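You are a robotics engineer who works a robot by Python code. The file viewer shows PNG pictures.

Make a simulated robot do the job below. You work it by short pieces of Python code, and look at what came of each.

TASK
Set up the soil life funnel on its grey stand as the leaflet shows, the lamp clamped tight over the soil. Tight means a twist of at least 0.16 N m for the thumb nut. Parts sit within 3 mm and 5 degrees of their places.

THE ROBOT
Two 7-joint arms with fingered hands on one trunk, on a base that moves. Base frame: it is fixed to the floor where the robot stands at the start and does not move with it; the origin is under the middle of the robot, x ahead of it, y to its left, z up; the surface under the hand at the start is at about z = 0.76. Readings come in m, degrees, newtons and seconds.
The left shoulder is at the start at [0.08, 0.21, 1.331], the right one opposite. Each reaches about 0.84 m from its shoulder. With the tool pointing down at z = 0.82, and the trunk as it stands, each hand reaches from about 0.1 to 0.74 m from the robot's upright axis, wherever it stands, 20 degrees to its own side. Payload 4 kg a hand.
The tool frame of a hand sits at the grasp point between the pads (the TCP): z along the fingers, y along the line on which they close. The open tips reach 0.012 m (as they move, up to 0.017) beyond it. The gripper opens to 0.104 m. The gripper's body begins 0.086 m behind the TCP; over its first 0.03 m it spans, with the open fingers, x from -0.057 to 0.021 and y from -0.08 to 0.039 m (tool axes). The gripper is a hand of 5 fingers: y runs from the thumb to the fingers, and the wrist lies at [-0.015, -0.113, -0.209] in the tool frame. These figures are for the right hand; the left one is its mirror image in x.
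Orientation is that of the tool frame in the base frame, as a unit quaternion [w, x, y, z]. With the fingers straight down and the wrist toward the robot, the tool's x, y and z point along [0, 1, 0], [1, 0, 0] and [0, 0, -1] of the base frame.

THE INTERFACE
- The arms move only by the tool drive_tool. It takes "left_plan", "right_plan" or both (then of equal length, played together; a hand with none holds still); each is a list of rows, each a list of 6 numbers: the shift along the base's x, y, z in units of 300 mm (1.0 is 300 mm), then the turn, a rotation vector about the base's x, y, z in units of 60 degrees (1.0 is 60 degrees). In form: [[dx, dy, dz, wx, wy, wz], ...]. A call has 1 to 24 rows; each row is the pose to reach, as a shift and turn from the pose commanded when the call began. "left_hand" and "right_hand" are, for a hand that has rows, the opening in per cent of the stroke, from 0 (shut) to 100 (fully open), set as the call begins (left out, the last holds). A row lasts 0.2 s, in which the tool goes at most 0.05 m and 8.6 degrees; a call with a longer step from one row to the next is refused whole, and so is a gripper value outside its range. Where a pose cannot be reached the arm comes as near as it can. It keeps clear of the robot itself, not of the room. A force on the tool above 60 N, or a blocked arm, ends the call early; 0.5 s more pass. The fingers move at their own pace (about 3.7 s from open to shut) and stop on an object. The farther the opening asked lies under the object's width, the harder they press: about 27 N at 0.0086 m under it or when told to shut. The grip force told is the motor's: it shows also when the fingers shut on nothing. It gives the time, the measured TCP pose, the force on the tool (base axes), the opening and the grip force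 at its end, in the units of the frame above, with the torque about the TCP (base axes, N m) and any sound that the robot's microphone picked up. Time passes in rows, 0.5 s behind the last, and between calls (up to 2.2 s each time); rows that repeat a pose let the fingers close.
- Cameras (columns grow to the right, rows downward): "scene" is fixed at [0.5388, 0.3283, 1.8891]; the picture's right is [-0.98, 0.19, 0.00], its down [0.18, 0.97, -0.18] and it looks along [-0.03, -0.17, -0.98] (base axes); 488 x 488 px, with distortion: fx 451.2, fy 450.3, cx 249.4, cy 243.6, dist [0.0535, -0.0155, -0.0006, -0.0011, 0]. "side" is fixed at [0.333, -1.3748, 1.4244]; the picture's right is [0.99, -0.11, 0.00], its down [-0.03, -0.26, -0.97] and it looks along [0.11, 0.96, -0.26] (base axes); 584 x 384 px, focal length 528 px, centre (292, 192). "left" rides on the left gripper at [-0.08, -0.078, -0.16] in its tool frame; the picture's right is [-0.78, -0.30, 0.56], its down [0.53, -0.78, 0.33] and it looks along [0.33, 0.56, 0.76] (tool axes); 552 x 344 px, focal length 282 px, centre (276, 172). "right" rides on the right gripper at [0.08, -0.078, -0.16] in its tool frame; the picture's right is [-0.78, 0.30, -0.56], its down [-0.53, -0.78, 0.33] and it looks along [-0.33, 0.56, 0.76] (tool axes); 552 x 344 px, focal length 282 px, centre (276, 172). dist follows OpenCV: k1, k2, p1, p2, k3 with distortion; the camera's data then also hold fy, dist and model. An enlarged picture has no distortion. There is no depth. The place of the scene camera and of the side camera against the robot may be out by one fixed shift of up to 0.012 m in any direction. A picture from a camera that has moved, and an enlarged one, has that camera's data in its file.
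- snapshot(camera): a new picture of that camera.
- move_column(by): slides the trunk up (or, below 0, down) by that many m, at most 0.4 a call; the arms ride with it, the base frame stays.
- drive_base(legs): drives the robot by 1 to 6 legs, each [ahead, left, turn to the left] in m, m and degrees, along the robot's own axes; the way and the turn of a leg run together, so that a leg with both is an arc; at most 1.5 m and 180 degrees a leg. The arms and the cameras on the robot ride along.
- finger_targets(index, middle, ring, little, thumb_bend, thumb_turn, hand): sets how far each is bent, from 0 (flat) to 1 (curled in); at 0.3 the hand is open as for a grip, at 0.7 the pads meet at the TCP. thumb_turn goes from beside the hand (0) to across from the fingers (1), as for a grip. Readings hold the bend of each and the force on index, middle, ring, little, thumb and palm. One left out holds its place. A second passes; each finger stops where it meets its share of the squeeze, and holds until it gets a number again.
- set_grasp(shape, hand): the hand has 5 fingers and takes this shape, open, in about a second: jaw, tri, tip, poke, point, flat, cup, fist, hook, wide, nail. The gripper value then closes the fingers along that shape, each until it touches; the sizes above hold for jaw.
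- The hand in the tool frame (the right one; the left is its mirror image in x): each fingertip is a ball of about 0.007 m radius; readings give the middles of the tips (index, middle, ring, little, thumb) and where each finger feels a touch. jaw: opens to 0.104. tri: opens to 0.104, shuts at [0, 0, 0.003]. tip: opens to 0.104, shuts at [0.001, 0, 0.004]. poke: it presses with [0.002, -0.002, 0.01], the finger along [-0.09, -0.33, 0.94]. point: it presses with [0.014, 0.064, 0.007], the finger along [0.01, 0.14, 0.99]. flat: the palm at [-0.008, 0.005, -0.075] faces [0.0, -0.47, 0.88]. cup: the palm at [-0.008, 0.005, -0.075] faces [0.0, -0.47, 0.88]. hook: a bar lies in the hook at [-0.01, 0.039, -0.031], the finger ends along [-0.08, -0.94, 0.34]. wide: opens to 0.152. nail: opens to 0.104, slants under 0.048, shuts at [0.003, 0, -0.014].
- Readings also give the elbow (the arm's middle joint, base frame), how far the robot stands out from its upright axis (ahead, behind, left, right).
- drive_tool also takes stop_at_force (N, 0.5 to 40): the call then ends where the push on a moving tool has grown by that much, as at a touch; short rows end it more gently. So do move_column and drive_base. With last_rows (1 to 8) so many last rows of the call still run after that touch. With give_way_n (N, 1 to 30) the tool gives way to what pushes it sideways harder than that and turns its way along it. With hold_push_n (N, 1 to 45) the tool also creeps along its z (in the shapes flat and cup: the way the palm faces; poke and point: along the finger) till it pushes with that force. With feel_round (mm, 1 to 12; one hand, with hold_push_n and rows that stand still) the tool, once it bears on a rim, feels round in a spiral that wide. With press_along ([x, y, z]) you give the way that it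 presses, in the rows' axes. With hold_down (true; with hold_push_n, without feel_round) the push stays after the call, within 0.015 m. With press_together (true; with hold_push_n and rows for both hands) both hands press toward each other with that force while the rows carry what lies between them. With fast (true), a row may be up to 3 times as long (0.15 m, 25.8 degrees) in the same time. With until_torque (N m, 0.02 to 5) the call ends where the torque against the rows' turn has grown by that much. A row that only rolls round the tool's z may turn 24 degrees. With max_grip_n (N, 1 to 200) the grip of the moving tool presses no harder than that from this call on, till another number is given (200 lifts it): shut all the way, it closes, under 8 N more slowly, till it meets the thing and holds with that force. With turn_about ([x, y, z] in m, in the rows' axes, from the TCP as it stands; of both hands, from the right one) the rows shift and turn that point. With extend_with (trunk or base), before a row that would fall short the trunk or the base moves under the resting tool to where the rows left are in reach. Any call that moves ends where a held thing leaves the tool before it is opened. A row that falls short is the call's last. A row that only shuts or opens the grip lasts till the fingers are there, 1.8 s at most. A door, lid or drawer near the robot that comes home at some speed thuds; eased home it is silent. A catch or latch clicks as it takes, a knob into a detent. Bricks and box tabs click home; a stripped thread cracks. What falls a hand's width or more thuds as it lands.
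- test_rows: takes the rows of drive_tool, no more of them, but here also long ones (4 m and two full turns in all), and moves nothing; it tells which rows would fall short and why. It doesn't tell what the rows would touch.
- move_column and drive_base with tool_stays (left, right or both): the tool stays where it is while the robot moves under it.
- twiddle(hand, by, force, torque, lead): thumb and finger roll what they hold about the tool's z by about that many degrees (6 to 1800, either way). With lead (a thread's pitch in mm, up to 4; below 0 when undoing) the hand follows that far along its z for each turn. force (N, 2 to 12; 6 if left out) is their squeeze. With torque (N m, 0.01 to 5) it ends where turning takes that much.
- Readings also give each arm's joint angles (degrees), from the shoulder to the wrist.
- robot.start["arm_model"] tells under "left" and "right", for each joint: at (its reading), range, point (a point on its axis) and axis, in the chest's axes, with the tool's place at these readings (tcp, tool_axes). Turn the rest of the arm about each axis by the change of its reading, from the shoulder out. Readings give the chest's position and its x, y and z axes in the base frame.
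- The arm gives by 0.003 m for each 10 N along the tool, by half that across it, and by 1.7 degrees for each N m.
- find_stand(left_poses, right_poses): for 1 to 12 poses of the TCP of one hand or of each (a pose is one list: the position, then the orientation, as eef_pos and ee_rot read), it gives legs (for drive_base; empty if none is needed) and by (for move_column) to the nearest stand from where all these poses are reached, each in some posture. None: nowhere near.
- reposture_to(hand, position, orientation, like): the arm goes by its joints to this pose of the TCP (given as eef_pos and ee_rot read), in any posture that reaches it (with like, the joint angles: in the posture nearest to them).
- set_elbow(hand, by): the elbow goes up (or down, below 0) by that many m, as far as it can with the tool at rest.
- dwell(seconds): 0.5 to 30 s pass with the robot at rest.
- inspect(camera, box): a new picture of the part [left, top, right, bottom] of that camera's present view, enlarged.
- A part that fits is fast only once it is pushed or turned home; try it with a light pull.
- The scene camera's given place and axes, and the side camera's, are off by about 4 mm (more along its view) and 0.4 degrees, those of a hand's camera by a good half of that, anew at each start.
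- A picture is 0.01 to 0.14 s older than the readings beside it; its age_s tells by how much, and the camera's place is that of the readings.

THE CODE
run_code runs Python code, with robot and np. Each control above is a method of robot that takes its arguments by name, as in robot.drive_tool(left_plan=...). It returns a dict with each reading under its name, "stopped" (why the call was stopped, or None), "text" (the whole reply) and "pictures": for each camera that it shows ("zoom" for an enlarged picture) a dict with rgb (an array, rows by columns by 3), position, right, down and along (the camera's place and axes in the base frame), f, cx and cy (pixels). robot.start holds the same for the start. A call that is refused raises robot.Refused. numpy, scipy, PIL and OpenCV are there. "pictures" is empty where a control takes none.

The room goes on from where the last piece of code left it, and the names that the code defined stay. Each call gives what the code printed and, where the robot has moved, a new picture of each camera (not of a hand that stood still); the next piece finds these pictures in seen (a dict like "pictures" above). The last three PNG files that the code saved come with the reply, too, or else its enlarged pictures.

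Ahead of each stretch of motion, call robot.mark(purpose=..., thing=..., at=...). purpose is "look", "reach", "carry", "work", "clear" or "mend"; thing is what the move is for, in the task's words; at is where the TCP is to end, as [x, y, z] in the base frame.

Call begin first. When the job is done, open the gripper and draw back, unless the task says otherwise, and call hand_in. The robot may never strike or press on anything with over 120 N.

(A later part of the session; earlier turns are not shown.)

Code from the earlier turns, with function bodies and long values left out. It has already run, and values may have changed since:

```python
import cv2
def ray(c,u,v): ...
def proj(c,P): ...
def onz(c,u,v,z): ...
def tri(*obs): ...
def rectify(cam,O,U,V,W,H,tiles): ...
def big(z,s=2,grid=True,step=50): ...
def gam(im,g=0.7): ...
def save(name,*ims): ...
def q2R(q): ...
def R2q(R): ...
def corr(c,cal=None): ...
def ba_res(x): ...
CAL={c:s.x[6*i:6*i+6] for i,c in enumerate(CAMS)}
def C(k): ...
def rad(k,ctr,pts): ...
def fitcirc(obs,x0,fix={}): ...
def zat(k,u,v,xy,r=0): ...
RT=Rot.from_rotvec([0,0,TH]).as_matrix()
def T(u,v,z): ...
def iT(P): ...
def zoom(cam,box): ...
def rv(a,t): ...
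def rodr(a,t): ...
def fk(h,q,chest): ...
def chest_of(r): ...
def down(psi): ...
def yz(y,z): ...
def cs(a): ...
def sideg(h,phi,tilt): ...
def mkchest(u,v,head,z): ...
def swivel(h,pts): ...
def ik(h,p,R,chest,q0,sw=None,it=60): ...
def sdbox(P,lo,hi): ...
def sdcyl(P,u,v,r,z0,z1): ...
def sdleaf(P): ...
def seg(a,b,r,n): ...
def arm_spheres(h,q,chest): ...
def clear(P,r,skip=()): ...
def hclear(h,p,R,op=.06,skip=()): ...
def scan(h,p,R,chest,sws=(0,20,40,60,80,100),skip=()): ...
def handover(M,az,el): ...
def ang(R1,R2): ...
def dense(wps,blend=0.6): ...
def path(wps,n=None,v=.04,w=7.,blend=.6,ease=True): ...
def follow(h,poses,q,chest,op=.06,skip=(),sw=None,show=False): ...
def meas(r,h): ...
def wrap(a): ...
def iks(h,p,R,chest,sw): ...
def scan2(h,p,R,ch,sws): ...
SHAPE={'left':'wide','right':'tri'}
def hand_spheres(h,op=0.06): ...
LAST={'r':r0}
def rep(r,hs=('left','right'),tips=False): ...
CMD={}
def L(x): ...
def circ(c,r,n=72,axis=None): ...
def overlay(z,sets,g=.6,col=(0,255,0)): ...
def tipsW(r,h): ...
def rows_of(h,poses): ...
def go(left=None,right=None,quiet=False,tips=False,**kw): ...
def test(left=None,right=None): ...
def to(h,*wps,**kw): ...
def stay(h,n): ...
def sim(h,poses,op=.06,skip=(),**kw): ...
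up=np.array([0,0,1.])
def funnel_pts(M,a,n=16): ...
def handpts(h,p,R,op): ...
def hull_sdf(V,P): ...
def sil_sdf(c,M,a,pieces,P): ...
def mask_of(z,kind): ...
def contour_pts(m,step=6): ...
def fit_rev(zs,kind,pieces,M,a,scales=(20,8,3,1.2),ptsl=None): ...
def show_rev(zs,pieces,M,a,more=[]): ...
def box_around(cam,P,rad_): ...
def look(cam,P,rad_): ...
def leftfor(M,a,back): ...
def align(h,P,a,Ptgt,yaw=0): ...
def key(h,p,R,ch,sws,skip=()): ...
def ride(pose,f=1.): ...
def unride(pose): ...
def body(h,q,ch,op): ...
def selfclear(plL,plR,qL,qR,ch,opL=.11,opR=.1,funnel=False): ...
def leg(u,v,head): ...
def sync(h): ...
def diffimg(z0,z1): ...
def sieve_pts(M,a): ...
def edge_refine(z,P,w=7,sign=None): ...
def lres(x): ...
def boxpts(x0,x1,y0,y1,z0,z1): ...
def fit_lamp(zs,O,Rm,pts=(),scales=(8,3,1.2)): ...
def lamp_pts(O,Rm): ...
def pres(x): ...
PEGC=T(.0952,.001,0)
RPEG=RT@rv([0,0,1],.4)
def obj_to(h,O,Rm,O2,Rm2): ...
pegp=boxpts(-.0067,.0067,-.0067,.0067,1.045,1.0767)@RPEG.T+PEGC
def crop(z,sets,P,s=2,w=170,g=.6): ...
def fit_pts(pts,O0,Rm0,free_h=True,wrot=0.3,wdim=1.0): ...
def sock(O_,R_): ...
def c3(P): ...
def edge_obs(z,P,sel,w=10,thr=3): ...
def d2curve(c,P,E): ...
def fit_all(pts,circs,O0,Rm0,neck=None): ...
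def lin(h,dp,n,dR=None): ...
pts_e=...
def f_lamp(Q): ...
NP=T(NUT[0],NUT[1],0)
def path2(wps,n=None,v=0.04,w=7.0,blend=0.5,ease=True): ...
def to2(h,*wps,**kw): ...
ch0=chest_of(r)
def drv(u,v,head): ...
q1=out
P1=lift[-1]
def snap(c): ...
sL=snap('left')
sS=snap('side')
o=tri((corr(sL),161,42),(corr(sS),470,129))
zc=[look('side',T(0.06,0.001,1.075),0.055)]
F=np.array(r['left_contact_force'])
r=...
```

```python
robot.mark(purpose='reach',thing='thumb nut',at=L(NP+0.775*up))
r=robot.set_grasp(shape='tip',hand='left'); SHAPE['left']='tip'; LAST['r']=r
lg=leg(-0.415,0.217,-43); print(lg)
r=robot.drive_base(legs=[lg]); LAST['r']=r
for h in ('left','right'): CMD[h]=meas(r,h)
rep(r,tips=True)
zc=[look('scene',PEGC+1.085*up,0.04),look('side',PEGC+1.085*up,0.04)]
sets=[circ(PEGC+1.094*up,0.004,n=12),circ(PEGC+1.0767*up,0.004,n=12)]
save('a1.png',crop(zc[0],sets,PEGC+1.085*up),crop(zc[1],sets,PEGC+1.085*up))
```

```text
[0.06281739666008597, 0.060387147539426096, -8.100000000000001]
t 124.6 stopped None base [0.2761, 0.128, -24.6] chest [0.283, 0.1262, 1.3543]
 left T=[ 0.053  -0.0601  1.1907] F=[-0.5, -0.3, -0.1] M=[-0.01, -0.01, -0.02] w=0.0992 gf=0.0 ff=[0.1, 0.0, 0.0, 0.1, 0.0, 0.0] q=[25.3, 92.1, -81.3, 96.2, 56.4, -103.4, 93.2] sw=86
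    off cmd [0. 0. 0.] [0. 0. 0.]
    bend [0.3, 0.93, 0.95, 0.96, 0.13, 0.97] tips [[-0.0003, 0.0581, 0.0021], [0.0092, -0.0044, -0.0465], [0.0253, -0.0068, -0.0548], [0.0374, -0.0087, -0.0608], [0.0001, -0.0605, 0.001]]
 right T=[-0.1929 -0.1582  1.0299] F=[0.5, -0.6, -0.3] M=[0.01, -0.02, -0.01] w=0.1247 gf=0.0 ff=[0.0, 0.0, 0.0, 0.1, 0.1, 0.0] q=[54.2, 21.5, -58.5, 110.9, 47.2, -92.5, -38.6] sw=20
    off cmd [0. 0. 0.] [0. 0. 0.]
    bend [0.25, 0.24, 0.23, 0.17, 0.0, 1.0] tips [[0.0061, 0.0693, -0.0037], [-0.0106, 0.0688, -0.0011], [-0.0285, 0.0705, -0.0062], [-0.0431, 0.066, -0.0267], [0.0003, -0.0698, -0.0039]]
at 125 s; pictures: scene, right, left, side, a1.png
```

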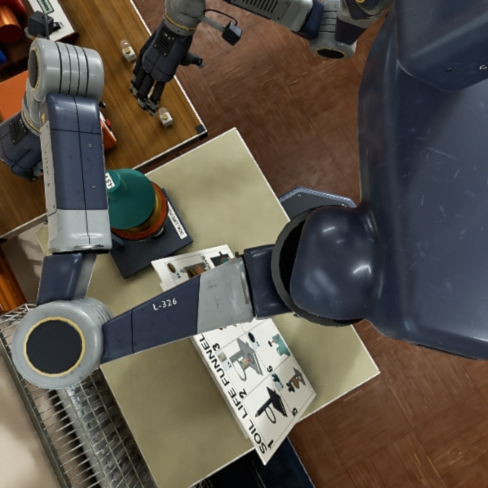

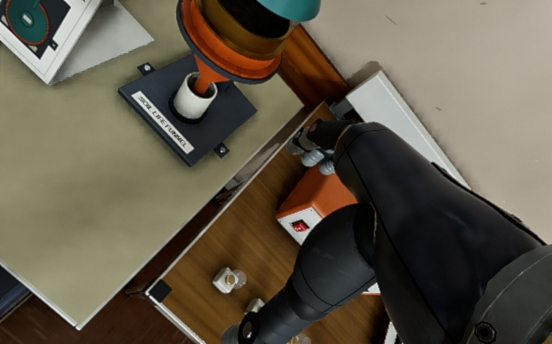

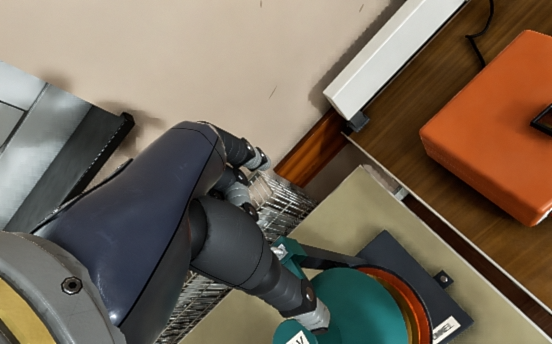

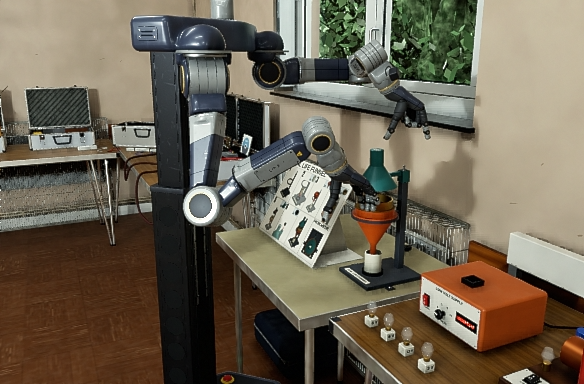

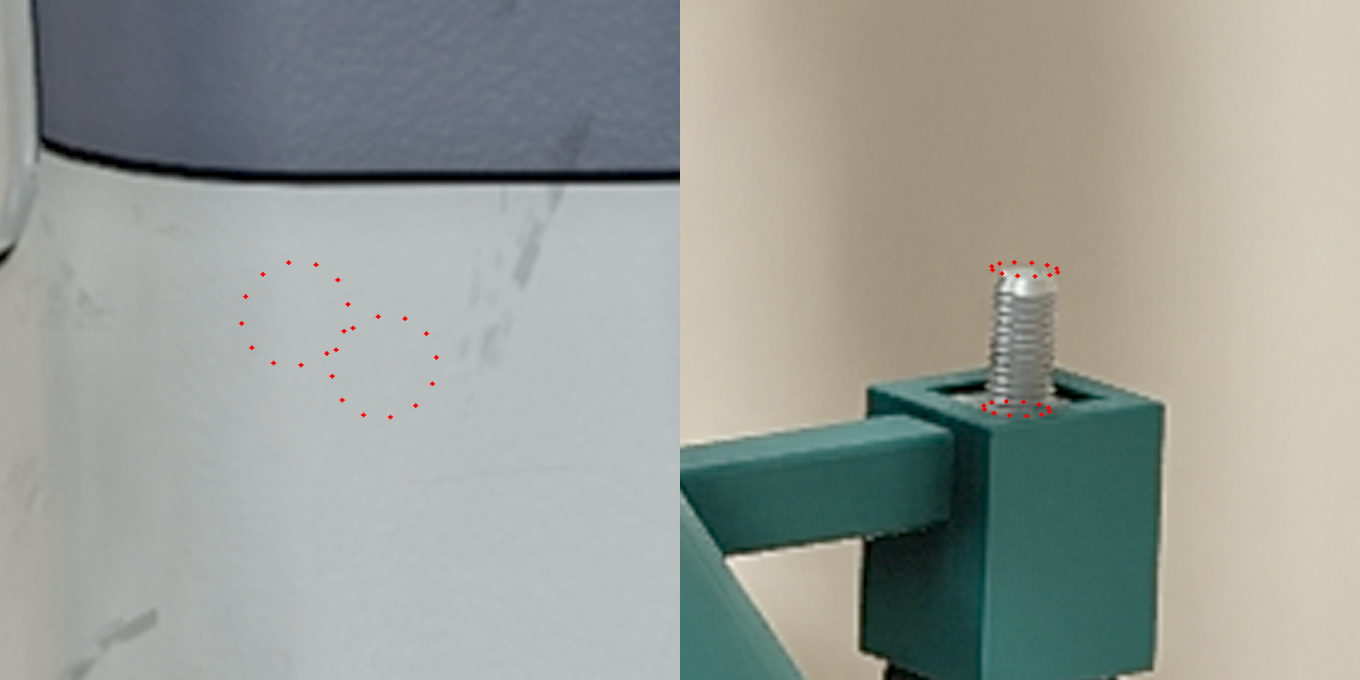

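```python
o=tri((corr(pts_e[0][0]),344/2,509/2),(corr(pts_e[10][0]),713/2,303/2)); print('stud',iT(o[0]),o[1])
g=(NP+0.775*up,down(-55))
plN=to2('left',(NP+RT@[-0.015,0,0]+1.18*up,down(-14)),(NP+0.88*up,down(-55)),(NP+0.815*up,down(-55)),v=0.042)
qg=sim('left',plN,op=0.08,skip=('table',))
print(min([hclear('left',p,R,op=0.10,skip=('table','cage')) for p,R in plN],key=lambda x:x[1]))
sim('left',plN+[g],op=0.05,skip=('table',))
test(left=plN+[g])
for p,R in plN: print(iT(p).round(3),end=' ')
c=corr(zc[1]); im=zc[1]['rgb'].astype(float).mean(2); zs_=np.arange(1.079,1.091,0.00005)
pr=np.mean([cv2.remap(im.astype(np.float32),*[proj(c,PEGC+zs_[:,None]*up+d*c['right'])[:,k].astype(np.float32)[None] for k in (0,1)],cv2.INTER_CUBIC)[0] for d in (-0.001,0,0.001)],0)
pr-=np.polyval(np.polyfit(zs_-1.085,pr,2),zs_-1.085); ps=np.arange(0.0009,0.002,0.00001)
print('pitch',ps[np.argmax([abs((pr*np.exp(2j*np.pi*zs_/p)).sum()) for p in ps])])
```

```text
stud [0.0954 0.0015 1.0933] [0.0001, 0.0001]
  left n=16 q=[66, 56, -113, 58, 81, -18, -16] sw=91 err=0.0001 dq=12 arm=('leaflet', 0.073) hand=('lamp', 0.031) minq2=56 minq6=18 elbow=[0.0221 0.4316 1.1922]
('lamp', 0.028)
  left n=17 q=[62, 50, -109, 47, 92, -17, -33] sw=87 err=0.0001 dq=17 arm=('leaflet', 0.046) hand=('cage', 0.024) minq2=50 minq6=17 elbow=[0.0104 0.4103 1.1649]
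['every row is in reach']
[ 0.064 -0.046  1.19 ] [ 0.084 -0.022  1.189] [0.109 0.008 1.187] [0.134 0.038 1.185] [0.159 0.068 1.179] [0.182 0.096 1.163] [0.2   0.116 1.135] [0.211 0.127 1.099] [0.216 0.131 1.06 ] [0.218 0.131 1.021] [0.22  0.131 0.982] [0.222 0.131 0.943] [0.223 0.131 0.903] [0.225 0.131 0.864] [0.225 0.131 0.833] [0.225 0.131 0.815] pitch 0.001300000000000001
at 125 s; pictures: scene, side
```

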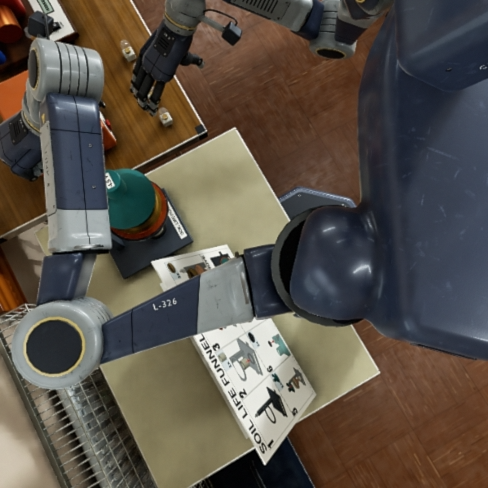

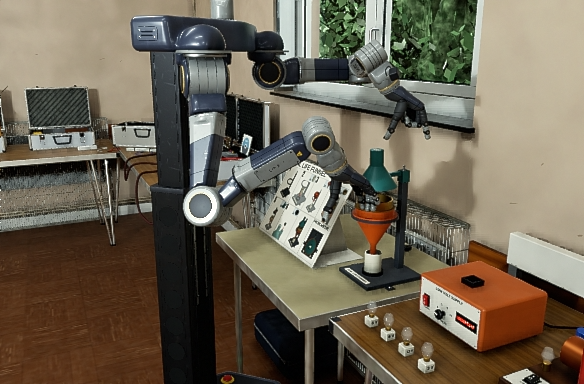

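```python
STUD=T(0.0954,0.0014,1.094)
r=go(left=plN,left_hand=46,tips=True)
tw=tipsW(r,'left'); print(iT(tw[[0,4]]),iT(tw[[0,4]].mean(0)))
print(clear(*arm_spheres('left',np.array(r['left_joint angles']),chest_of(r))))
sim('left',lin('left',-0.04*up,4),op=0.05,skip=('table',))
zn=[look('scene',NP+0.79*up,0.06),look('side',NP+0.79*up,0.06),look('left',NP+0.785*up,0.05)]
sets=[circ(NP+0.7765*up,0.0147,n=24),circ(NP+0.766*up,0.0147,n=24),tw[[0,4]]]
save('a1.png',*[crop(z,sets,NP+0.79*up,s=1,w=300) for z in zn])
```

```text
t 128.4 stopped None base [0.2758, 0.1279, -24.6] chest [0.2789, 0.1262, 1.3533]
  > left joints allow a turn about the tool's z of: [0.0, 0.0]
 left T=[0.2228 0.1321 0.8162] F=[-0.4, 0.8, 1.3] M=[0.01, -0.01, -0.01] w=0.0468 gf=0.1 ff=[0.1, 0.0, 0.0, 0.1, 0.0, 0.0] q=[67.1, 55.6, -112.8, 58.8, 78.7, -18.8, -15.8] sw=90
    off cmd [-0.0018  0.0015  0.0012] [-0.097  -0.1299 -0.2674]
    bend [0.51, 0.93, 0.95, 0.96, 0.54, 1.0] tips [[0.0004, 0.031, 0.0044], [0.0088, -0.0039, -0.0486], [0.0253, -0.0061, -0.0554], [0.0353, -0.0079, -0.0624], [0.0003, -0.0322, 0.0031]]
[[0.2408 0.1069 0.8119]
 [0.2047 0.1587 0.813 ]] [0.2228 0.1328 0.8124]
('leaflet', 0.07)
  left n=4 q=[62, 49, -107, 46, 91, -18, -35] sw=85 err=0.0000 dq=6 arm=('leaflet', 0.042) hand=('cage', 0.024) minq2=49 minq6=18 elbow=[0.0044 0.4092 1.1605]
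at 128 s; pictures: scene, left, side, a1.png
```

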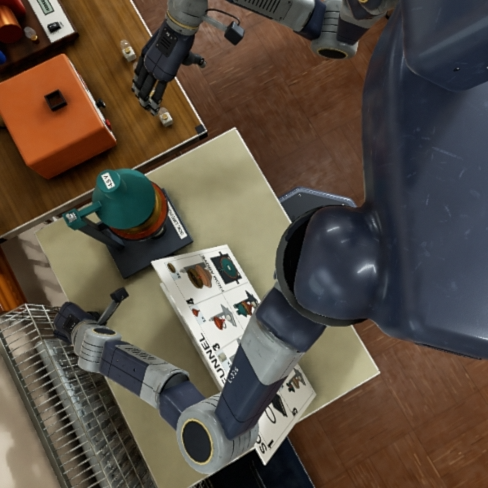

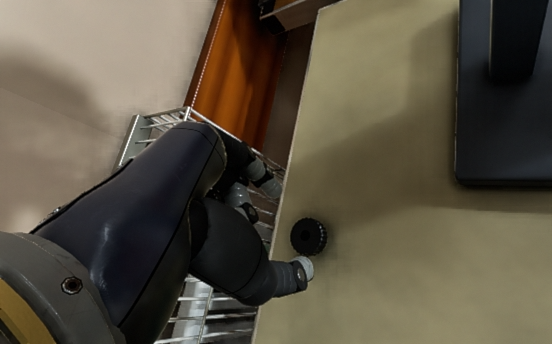

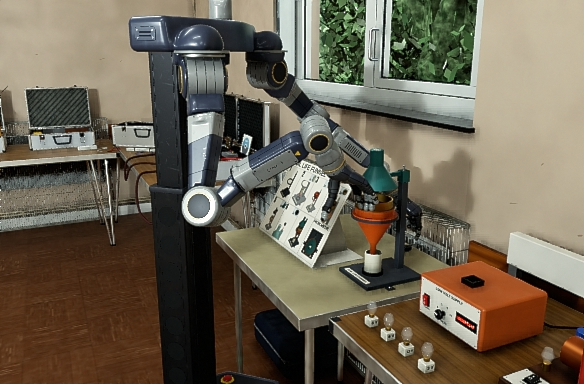

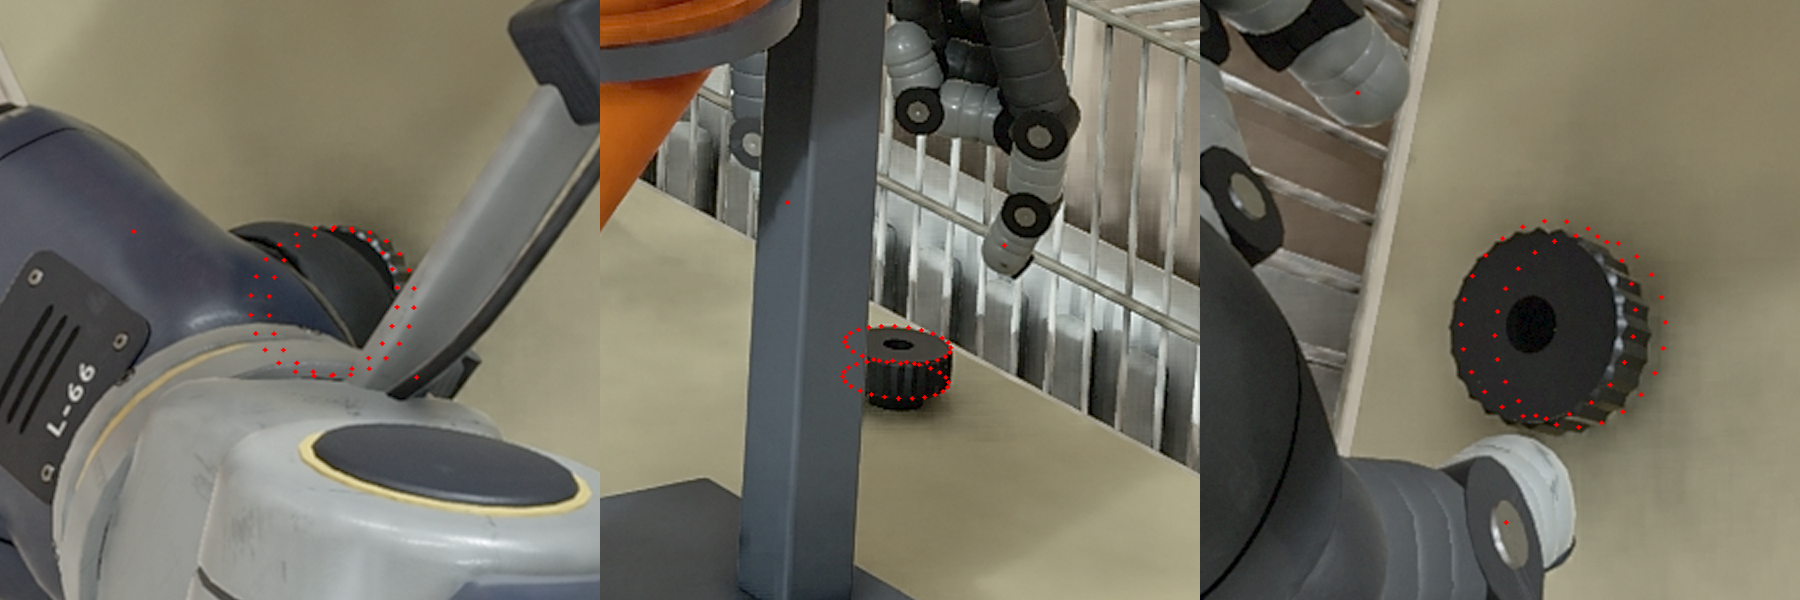

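```python
z=look('left',NP+0.805*up,0.06); c=corr(z)
pm,Rmeas=meas(r,'left')
save('c1.png',overlay(z,[circ(p,0.007,n=24,axis=p-c['position']) for p in tw[[0,1,4]]]+[tw[[0,1,4]],circ(NP+0.7765*up,0.0147,n=24)]))
h_=onz(corr(zn[2]),*(proj(corr(zn[2]),NP+0.79*up)+np.array([1530-1500,324-300])/2),0.7765)
print(iT(h_),Rmeas.T@(h_-NP-0.7765*up))
h_=onz(zn[2],*(proj(corr(zn[2]),NP+0.79*up)+np.array([1530-1500,324-300])/2),0.7765)
print('raw cam',iT(h_),Rmeas.T@(h_-NP-0.7765*up)); print(CAL)
```

```text
[0.2269 0.1321 0.7765] [0.0027 0.0001 0.    ]
raw cam [0.2254 0.1333 0.7765] [ 0.0021 -0.0017 -0.    ]
{'scene': array([-0.0007, -0.0022,  0.0098, -0.0052, -0.0027, -0.003 ]), 'side': array([ 0.0011,  0.0026,  0.0005, -0.0037, -0.0012, -0.0009]), 'right': array([-0.0002,  0.0001,  0.0011, -0.0006, -0.0014, -0.0021]), 'left': array([-0.0019,  0.0001, -0.0011,  0.0072,  0.0024, -0.002 ])}
at 128 s; pictures: c1.png
```

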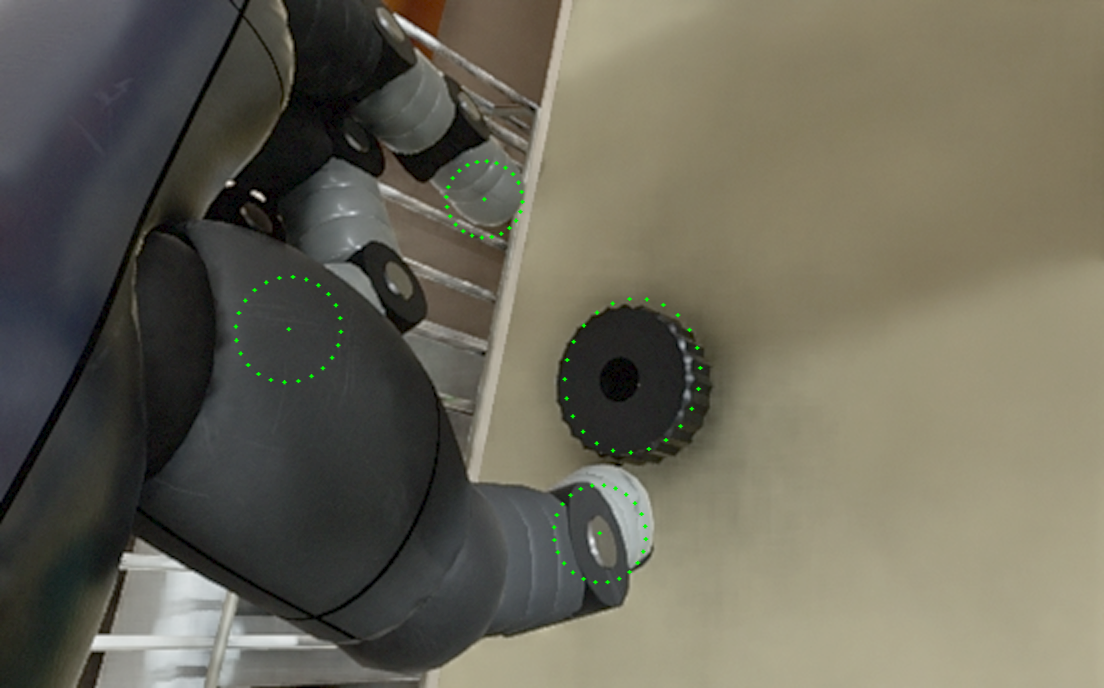

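```python
d=T(0.2259,0.1337,0.7722)-tw[[0,4]].mean(0); p0,R0=CMD['left']
pl=[(p0+np.array([d[0]*min(1,1.6*s),d[1]*min(1,1.6*s),d[2]*s]),R0) for s in (0.2,0.5,0.75,0.92,1)]
r=go(left=pl,tips=True); tw=tipsW(r,'left'); mid=iT(tw[[0,4]].mean(0)); print(mid)
print(clear(*arm_spheres('left',np.array(r['left_joint angles']),chest_of(r))))
z0=look('left',NP+0.775*up,0.05)
if r['stopped'] is None and np.linalg.norm(mid[:2]-[0.2259,0.1337])<0.003 and abs(mid[2]-0.772)<0.002:
    r=go(left=stay('left',2),left_hand=0,max_grip_n=8,tips=True)
tw=tipsW(r,'left')
zn=[z0,look('side',NP+0.78*up,0.06),look('left',NP+0.775*up,0.05)]
sets=[circ(NP+0.7765*up,0.0147,n=24),circ(NP+0.766*up,0.0147,n=24),tw[[0,4]]]
save('a1.png',*[crop(z,sets,NP+0.775*up,s=1,w=300) for z in zn])
```

```text
t 130.0 stopped None base [0.2758, 0.1279, -24.7] chest [0.2789, 0.1261, 1.3533]
  > left joints allow a turn about the tool's z of: [0.0, 0.0]
 left T=[0.2266 0.1313 0.7749] F=[0.7, 0.2, -0.5] M=[0.02, -0.03, 0.0] w=0.0468 gf=0.1 ff=[0.0, 0.0, 0.0, 0.0, 0.1, 0.0] q=[63.1, 48.6, -106.2, 47.6, 89.5, -18.2, -34.5] sw=84
    off cmd [-0.0012 -0.0003  0.0001] [-0.097  -0.1299 -0.2674]
    bend [0.51, 0.93, 0.95, 0.96, 0.54, 1.0] tips [[0.0004, 0.031, 0.0044], [0.0088, -0.0039, -0.0486], [0.0253, -0.0061, -0.0554], [0.0353, -0.0079, -0.0624], [0.0003, -0.0322, 0.0031]]
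[0.2265 0.132  0.7711]
('leaflet', 0.041)
t 132.6 stopped None base [0.2758, 0.1279, -24.7] chest [0.279, 0.1261, 1.3533]
  > left_mean force: [0.09, 0.01, 0.16]
  > left_touch: [[-0.0011, 0.0139, 0.0038], -, -, -, [0.0007, -0.0151, 0.0033]]
  > right_mean force: [-0.16, 0.13, -0.24]
  > left joints allow a turn about the tool's z of: [0.0, 0.0]
 left T=[0.2272 0.1299 0.7761] F=[-0.7, -0.1, 0.4] M=[-0.01, 0.01, 0.02] w=0.0247 gf=8.0 ff=[7.0, 0.0, 0.0, 0.0, 7.2, 0.0] q=[62.8, 48.8, -106.2, 47.6, 89.3, -18.2, -33.9] sw=84
    off cmd [-0.0006 -0.0016  0.0013] [ 0.0164 -0.1134 -0.2674]
    bend [0.61, 1.0, 1.0, 1.0, 0.6, 1.0] tips [[-0.0012, 0.0183, 0.0035], [0.0082, -0.0035, -0.0577], [0.0245, -0.0059, -0.0648], [0.0372, -0.0061, -0.0699], [-0.0003, -0.0204, 0.0018]]
at 133 s; pictures: scene, left, side, a1.png
```

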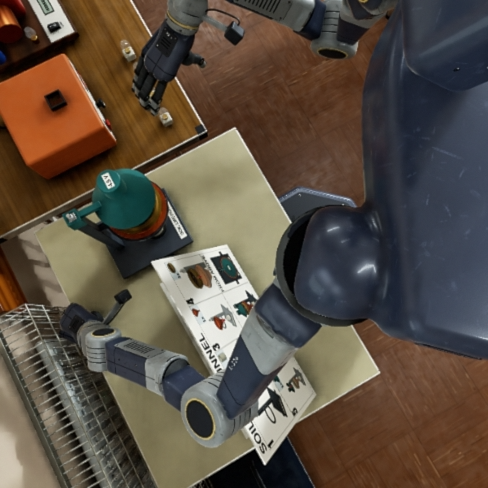

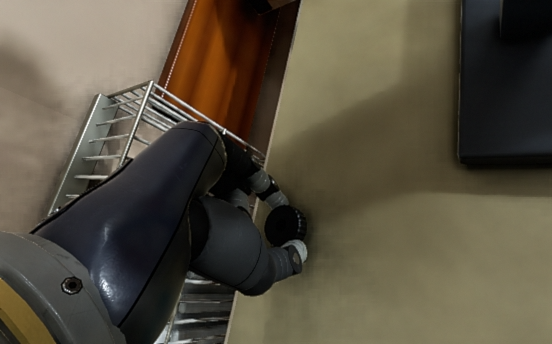

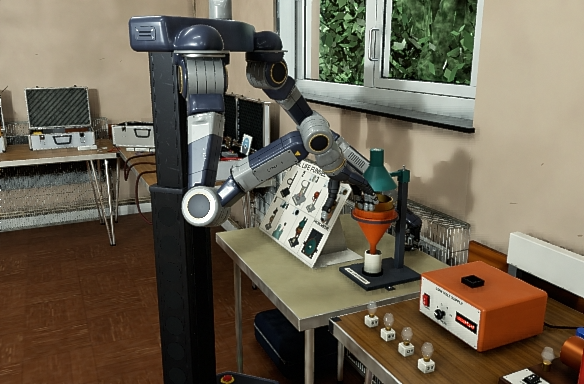

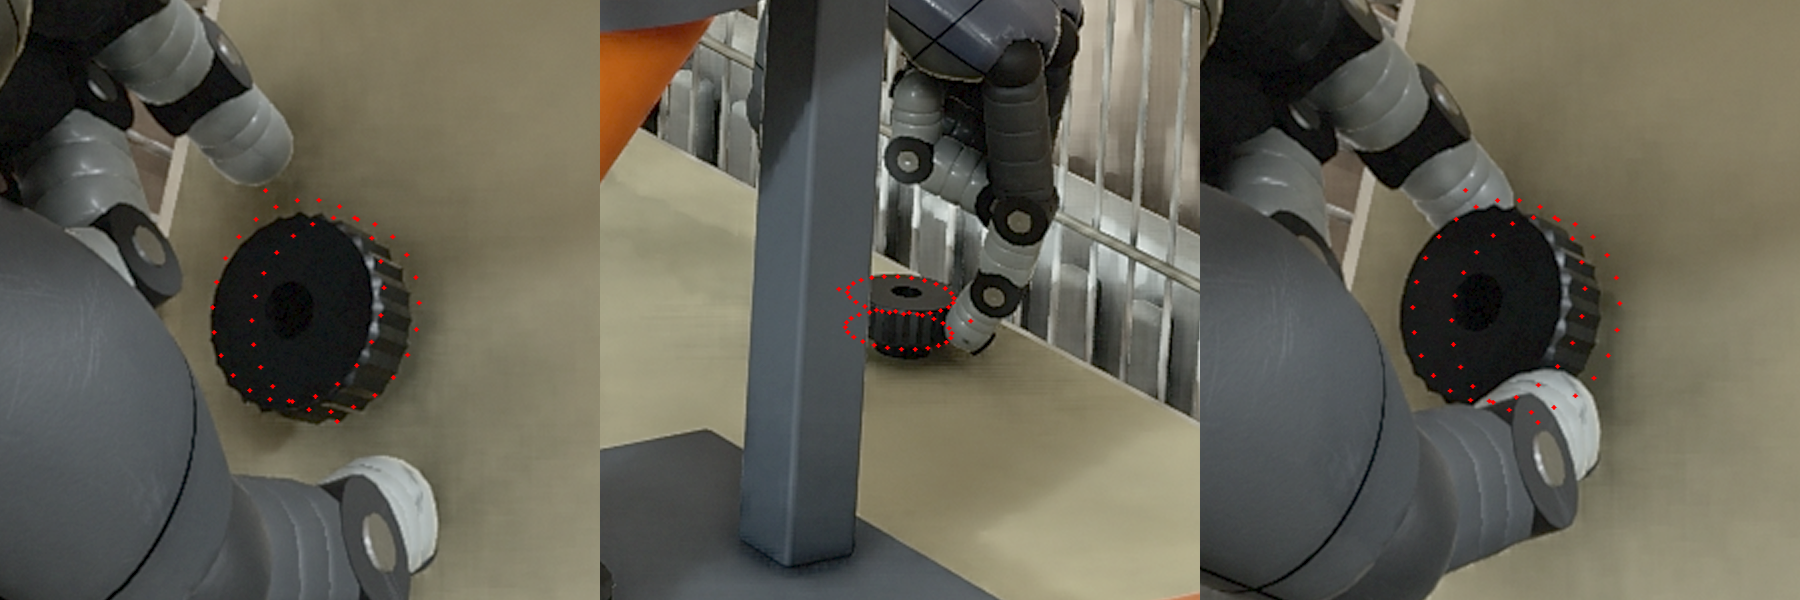

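```python
pm,Rmeas=meas(r,'left')
cL=corr(zn[2]); hL=onz(cL,*(proj(cL,NP+0.775*up)+np.array([1479-1500,301-300])/2),0.7765)
c0=corr(zn[0]); h0=onz(c0,*(proj(c0,NP+0.775*up)+np.array([291-300,310-300])/2),0.7765)
print('nut moved',RT.T@(hL-h0)); NUTNOW=NP+0.76*up+(hL-h0); Nt=Rmeas.T@(NUTNOW-pm); At=Rmeas.T@up; print('nut bottom in tool (cam frame)',Nt,' by hand cam',Rmeas.T@(hL-0.0165*up-pm))
ZN0=zn[2]
p0,R0=CMD['left']
for pb in (-35,-45,-55):
    Rt=down(pb); pt=STUD+0.008*up-Rt@Nt
    pl=to2('left',(p0+0.06*up,R0),(T(0.20,0.12,1.08),down((pb-55)/2)),(pt+RT@[0.02,0.02,0.055],Rt),(pt,Rt))
    print(pb,end=''); qq=sim('left',pl,op=0.03,skip=('table','cage'))
    for dpsi in (-60,-30,30):
        follow('left',path2([(pt,Rt),(pt-0.024*up,Rt),(pt-0.024*up,down(pb+dpsi))]),qq,chest_of(r),op=0.04,skip=('post',))
print([iT(p).round(3).tolist() for p,R in pl])
```

```text
nut moved [ 0.0024 -0.0011  0.    ]
nut bottom in tool (cam frame) [-0.0003  0.0002  0.0161]  by hand cam [ 0.0009 -0.0012  0.0161]
-35  left n=15 q=[49, 89, -95, 107, 52, -72, 74] sw=93 err=0.0001 dq=14 arm=('leaflet', 0.054) hand=('post', 0.012) minq2=51 minq6=19 elbow=[0.0895 0.3684 1.3522]
  left n=11 q=[57, 86, -96, 92, 99, -49, -22] sw=91 err=0.0000 dq=13 arm=('lamp', 0.117) hand=('lamp', 0.03) minq2=86 minq6=44 elbow=[0.0785 0.4098 1.3327]
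  left n=7 q=[57, 89, -100, 103, 67, -48, 34] sw=95 err=0.0000 dq=9 arm=('lamp', 0.116) hand=('lamp', 0.03) minq2=87 minq6=48 elbow=[0.08   0.4072 1.3514]
  left n=7 q=[37, 85, -96, 101, 48, -93, 103] sw=90 err=0.0000 dq=6 arm=('lamp', 0.102) hand=('lamp', 0.02) minq2=85 minq6=71 elbow=[0.0926 0.3059 1.3282]
-45  left n=15 q=[52, 91, -97, 107, 57, -63, 63] sw=95 err=0.0001 dq=13 arm=('leaflet', 0.054) hand=('post', 0.012) minq2=51 minq6=19 elbow=[0.0859 0.3851 1.3632]
  left n=11 q=[56, 84, -94, 87, 106, -55, -38] sw=89 err=0.0000 dq=13 arm=('lamp', 0.124) hand=('lamp', 0.034) minq2=84 minq6=43 elbow=[0.0803 0.4015 1.3245]
  left n=7 q=[58, 90, -101, 100, 79, -43, 16] sw=97 err=0.0000 dq=10 arm=('lamp', 0.123) hand=('lamp', 0.033) minq2=89 minq6=43 elbow=[0.0789 0.4108 1.3587]
  left n=7 q=[41, 87, -98, 104, 48, -85, 96] sw=93 err=0.0000 dq=7 arm=('lamp', 0.104) hand=('lamp', 0.023) minq2=87 minq6=62 elbow=[0.0934 0.3257 1.3394]
-55  left n=15 q=[55, 93, -98, 106, 63, -54, 50] sw=97 err=0.0001 dq=11 arm=('leaflet', 0.054) hand=('post', 0.013) minq2=51 minq6=19 elbow=[0.0822 0.3979 1.3729]
  left n=11 q=[53, 83, -92, 82, 111, -61, -51] sw=87 err=0.0000 dq=14 arm=('lamp', 0.131) hand=('lamp', 0.035) minq2=83 minq6=42 elbow=[0.0829 0.3892 1.3177]
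  left n=7 q=[58, 89, -100, 96, 91, -43, -5] sw=96 err=0.0000 dq=12 arm=('lamp', 0.131) hand=('lamp', 0.037) minq2=89 minq6=42 elbow=[0.0786 0.4116 1.3539]
  left n=7 q=[45, 88, -100, 106, 48, -77, 87] sw=95 err=0.0000 dq=8 arm=('lamp', 0.108) hand=('lamp', 0.026) minq2=88 minq6=53 elbow=[0.0925 0.3456 1.3487]
[[0.228, 0.132, 0.792], [0.228, 0.131, 0.822], [0.225, 0.13, 0.859], [0.221, 0.129, 0.896], [0.217, 0.127, 0.933], [0.212, 0.125, 0.97], [0.208, 0.123, 1.008], [0.201, 0.118, 1.044], [0.189, 0.106, 1.077], [0.173, 0.089, 1.106], [0.154, 0.067, 1.13], [0.135, 0.044, 1.152], [0.112, 0.019, 1.158], [0.101, 0.007, 1.133], [0.096, 0.002, 1.118]]
at 133 s; pictures: none, as the robot has not moved
```

```python
pb=-45; Rt=down(pb); pt=STUD+0.008*up-Rt@Nt
pl=to2('left',(p0+0.06*up,R0),(T(0.20,0.12,1.08),down(-50)),(pt+RT@[0.015,0.015,0.04],Rt),(pt,Rt))
sim('left',pl,op=0.03,skip=('table','cage')); test(left=pl)
robot.mark(purpose='carry',thing='thumb nut',at=L(pt-0.009*up))
r=go(left=pl,tips=True)
pm,Rmeas=meas(r,'left'); Nb=pm+Rmeas@Nt; Na=Rmeas@At; print(iT(Nb),RT.T@Na)
def nutsets(Nb,Na): return [circ(Nb+0.0165*Na,0.0147,n=24,axis=Na),circ(Nb+0.006*Na,0.0147,n=24,axis=Na),circ(Nb,0.008,n=16,axis=Na),circ(Nb+0.0165*Na,0.004,n=8,axis=Na),circ(STUD-0.0007*up,0.004,n=8),circ(STUD-0.0173*up,0.004,n=8)]
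zn=[look('scene',STUD+0.008*up,0.04),look('side',STUD+0.008*up,0.04),look('left',STUD+0.008*up,0.04)]
save('a1.png',crop(zn[0],nutsets(Nb,Na),STUD+0.008*up,s=1,w=300),crop(zn[1],nutsets(Nb,Na),STUD+0.008*up,s=2,w=150),crop(zn[2],nutsets(Nb,Na),STUD+0.008*up,s=1,w=300))
```

```text
left n=14 q=[53, 91, -96, 107, 57, -63, 62] sw=95 err=0.0001 dq=13 arm=('leaflet', 0.054) hand=('post', 0.012) minq2=51 minq6=19 elbow=[0.0859 0.3854 1.3606]
['every row is in reach']
t 135.9 stopped None base [0.2758, 0.1279, -24.6] chest [0.2789, 0.1257, 1.3527]
  > left_touch: [[-0.0013, 0.0136, 0.0048], -, -, -, [0.0008, -0.0153, 0.0028]]
  > left joints allow a turn about the tool's z of: [200.0, -130.0]
 left T=[0.0929 0.001  1.1208] F=[0.1, 0.0, -0.1] M=[0.02, -0.01, 0.01] w=0.0247 gf=7.8 ff=[7.1, 0.1, 0.0, 0.0, 7.2, 0.0] q=[52.4, 89.3, -94.1, 108.3, 55.8, -66.2, 62.0] sw=92
    off cmd [-0.0026 -0.0008  0.0027] [ 0.      0.     -0.0599]
    bend [0.61, 1.0, 1.0, 1.0, 0.6, 1.0] tips [[0.0, 0.0182, 0.0044], [0.0088, -0.0023, -0.0596], [0.0253, -0.0031, -0.0661], [0.0372, -0.0061, -0.0699], [-0.0003, -0.0204, 0.0018]]
[0.0928 0.0006 1.1047] [0.0019 0.0006 1.    ]
at 136 s; pictures: scene, left, side, a1.png
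```

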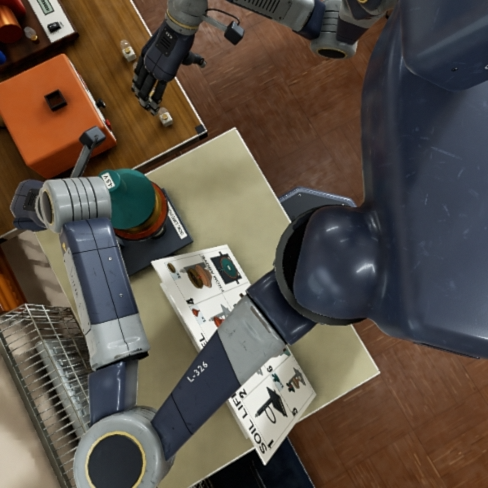

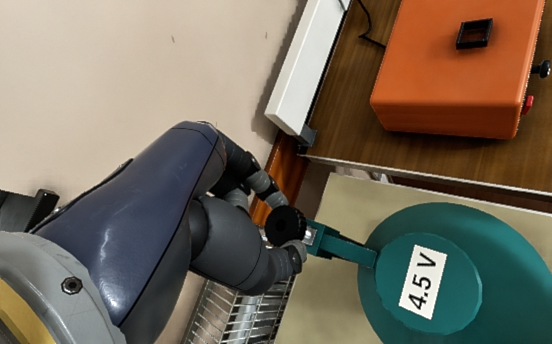

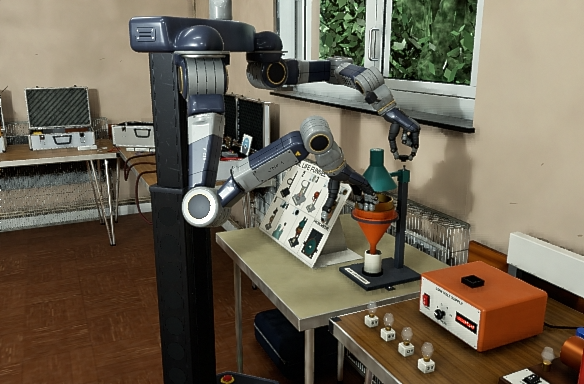

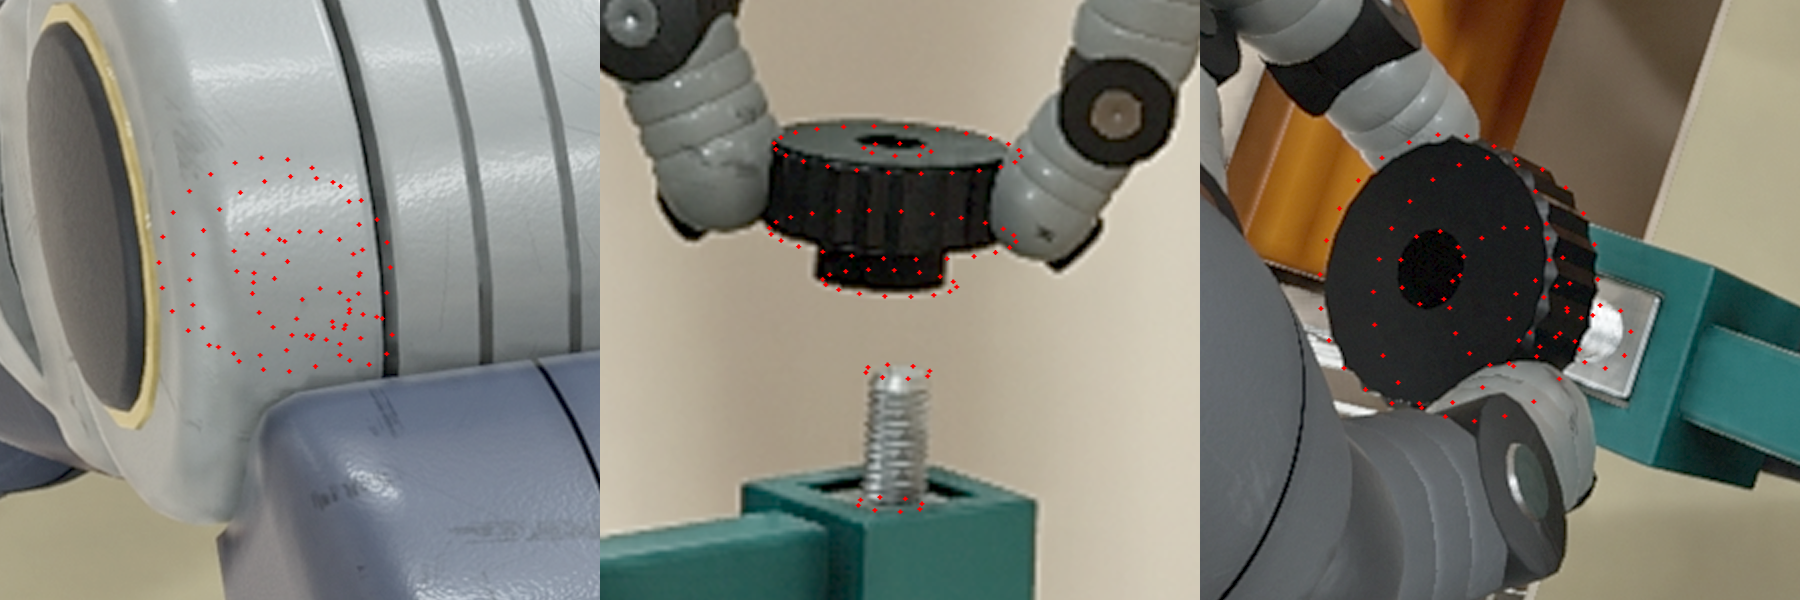

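```python
Pc=STUD+0.008*up
def cpx(z,Pc,x,y,s,w):
    q=(proj(corr(z),Pc)*2).astype(int); x0=max(0,q[0]-w); y0=max(0,q[1]-w); return (x0+x/s)/2,(y0+y/s)/2
cL=corr(zn[2]); cS=corr(zn[1])
b1=onz(cL,*cpx(zn[2],Pc,1662-1200,297,1,300),1.0767)-pegp[1]; b2=onz(cL,*cpx(zn[2],Pc,1629-1200,401,1,300),1.0767)-pegp[3]
print('hand cam bias',RT.T@b1,RT.T@b2)
cL2=dict(cL); cL2['position']=cL['position']-(b1+b2)/2
o=tri((cL2,*cpx(zn[2],Pc,1431-1200,269,1,300)),(cS,*cpx(zn[1],Pc,892-600,142,2,150))); print('nut top',iT(o[0]),o[1],'stud',iT(STUD))
Ntop=o[0]
z=look('left',STUD+0.008*up,0.025)
save('c1.png',gam(big(z),0.45)); save('b1.png',crop(zn[1],nutsets(Ntop-0.0165*up,up),Pc,s=3,w=130,g=0.45))
```

```text
hand cam bias [0.0006 0.     0.    ] [0.0006 0.     0.    ]
nut top [0.0917 0.0006 1.1221] [0.0003, 0.0003] stud [0.0954 0.0014 1.094 ]
at 136 s; pictures: c1.png, b1.png
```

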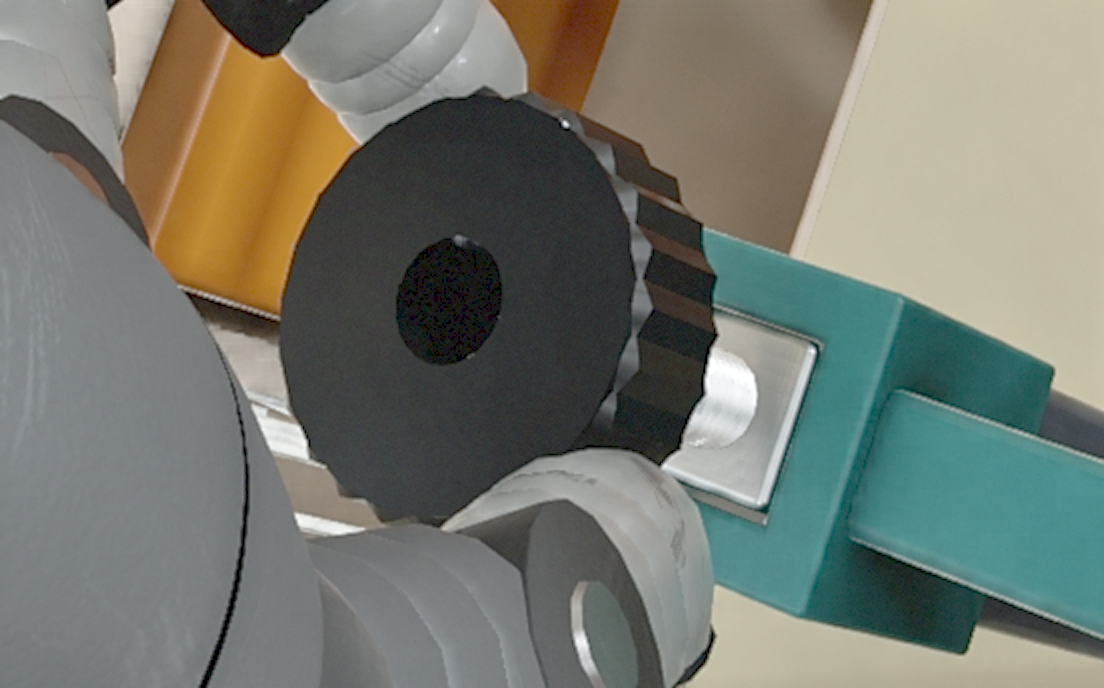

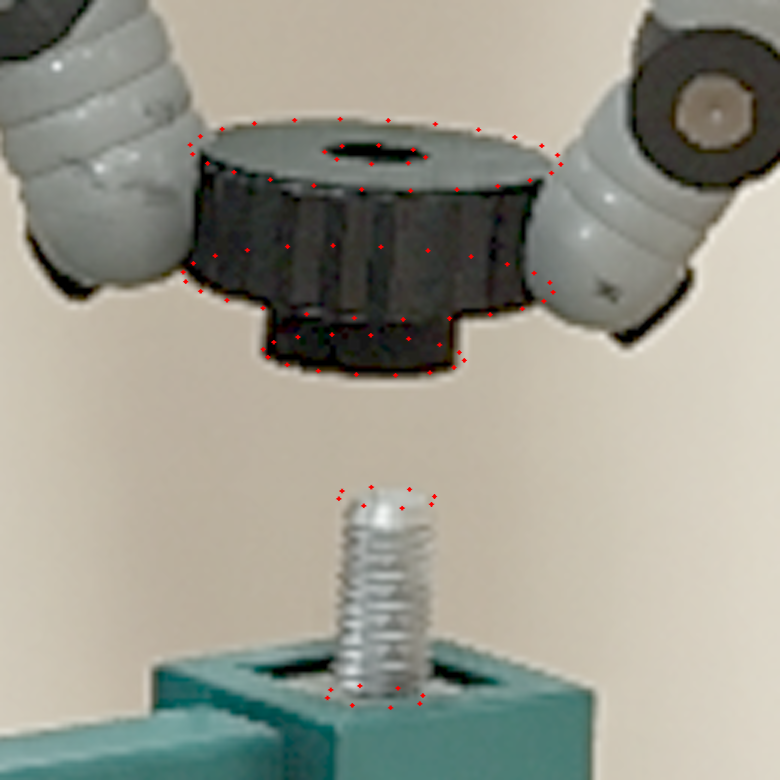

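```python
STUD=T(0.0953,0.0012,1.094)
d=STUD+0.0022*up-(Ntop-0.0165*up); p0,R0=CMD['left']
pm,Rmeas=meas(r,'left'); Nt=Rmeas.T@(Ntop-0.0165*up-pm); At=Rmeas.T@up
r=go(left=[(p0+np.array([d[0]*a,d[1]*a,d[2]*b]),R0) for a,b in ((0.6,0.4),(1,0.8),(1,1))],tips=True)
pm,Rmeas=meas(r,'left'); Nb=pm+Rmeas@Nt; print(iT(Nb))
Pc=STUD+0.004*up
zn=[None,look('side',Pc,0.04),look('left',Pc,0.025)]
save('c1.png',overlay(zn[2],nutsets(STUD+0.0022*up,up)[:1]+nutsets(STUD+0.0022*up,up)[3:]+[pegp[[1,3]]],g=0.45)); save('b1.png',crop(zn[1],nutsets(STUD+0.0022*up,up),Pc,s=3,w=130,g=0.45))
```

```text
t 136.7 stopped None base [0.2758, 0.1279, -24.7] chest [0.2786, 0.1258, 1.3528]
  > left_touch: [[-0.0008, 0.0143, 0.0036], -, -, -, [0.0014, -0.0153, 0.0027]]
  > left joints allow a turn about the tool's z of: [200.0, -150.0]
 left T=[0.0965 0.0008 1.1106] F=[1.2, 0.4, 0.6] M=[0.0, -0.04, 0.0] w=0.0247 gf=7.6 ff=[7.1, 0.0, 0.0, 0.0, 7.1, 0.1] q=[52.8, 88.0, -95.3, 107.3, 54.4, -64.9, 61.3] sw=92
    off cmd [-0.0026 -0.0015  0.0019] [ 0.0263 -0.1115 -0.0599]
    bend [0.61, 1.0, 1.0, 1.0, 0.6, 1.0] tips [[0.0, 0.0182, 0.0044], [0.0088, -0.0023, -0.0596], [0.0253, -0.0031, -0.0661], [0.0372, -0.0061, -0.0699], [-0.0003, -0.0204, 0.0018]]
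[0.0953 0.0005 1.0954]
at 137 s; pictures: scene, left, side, c1.png, b1.png
```

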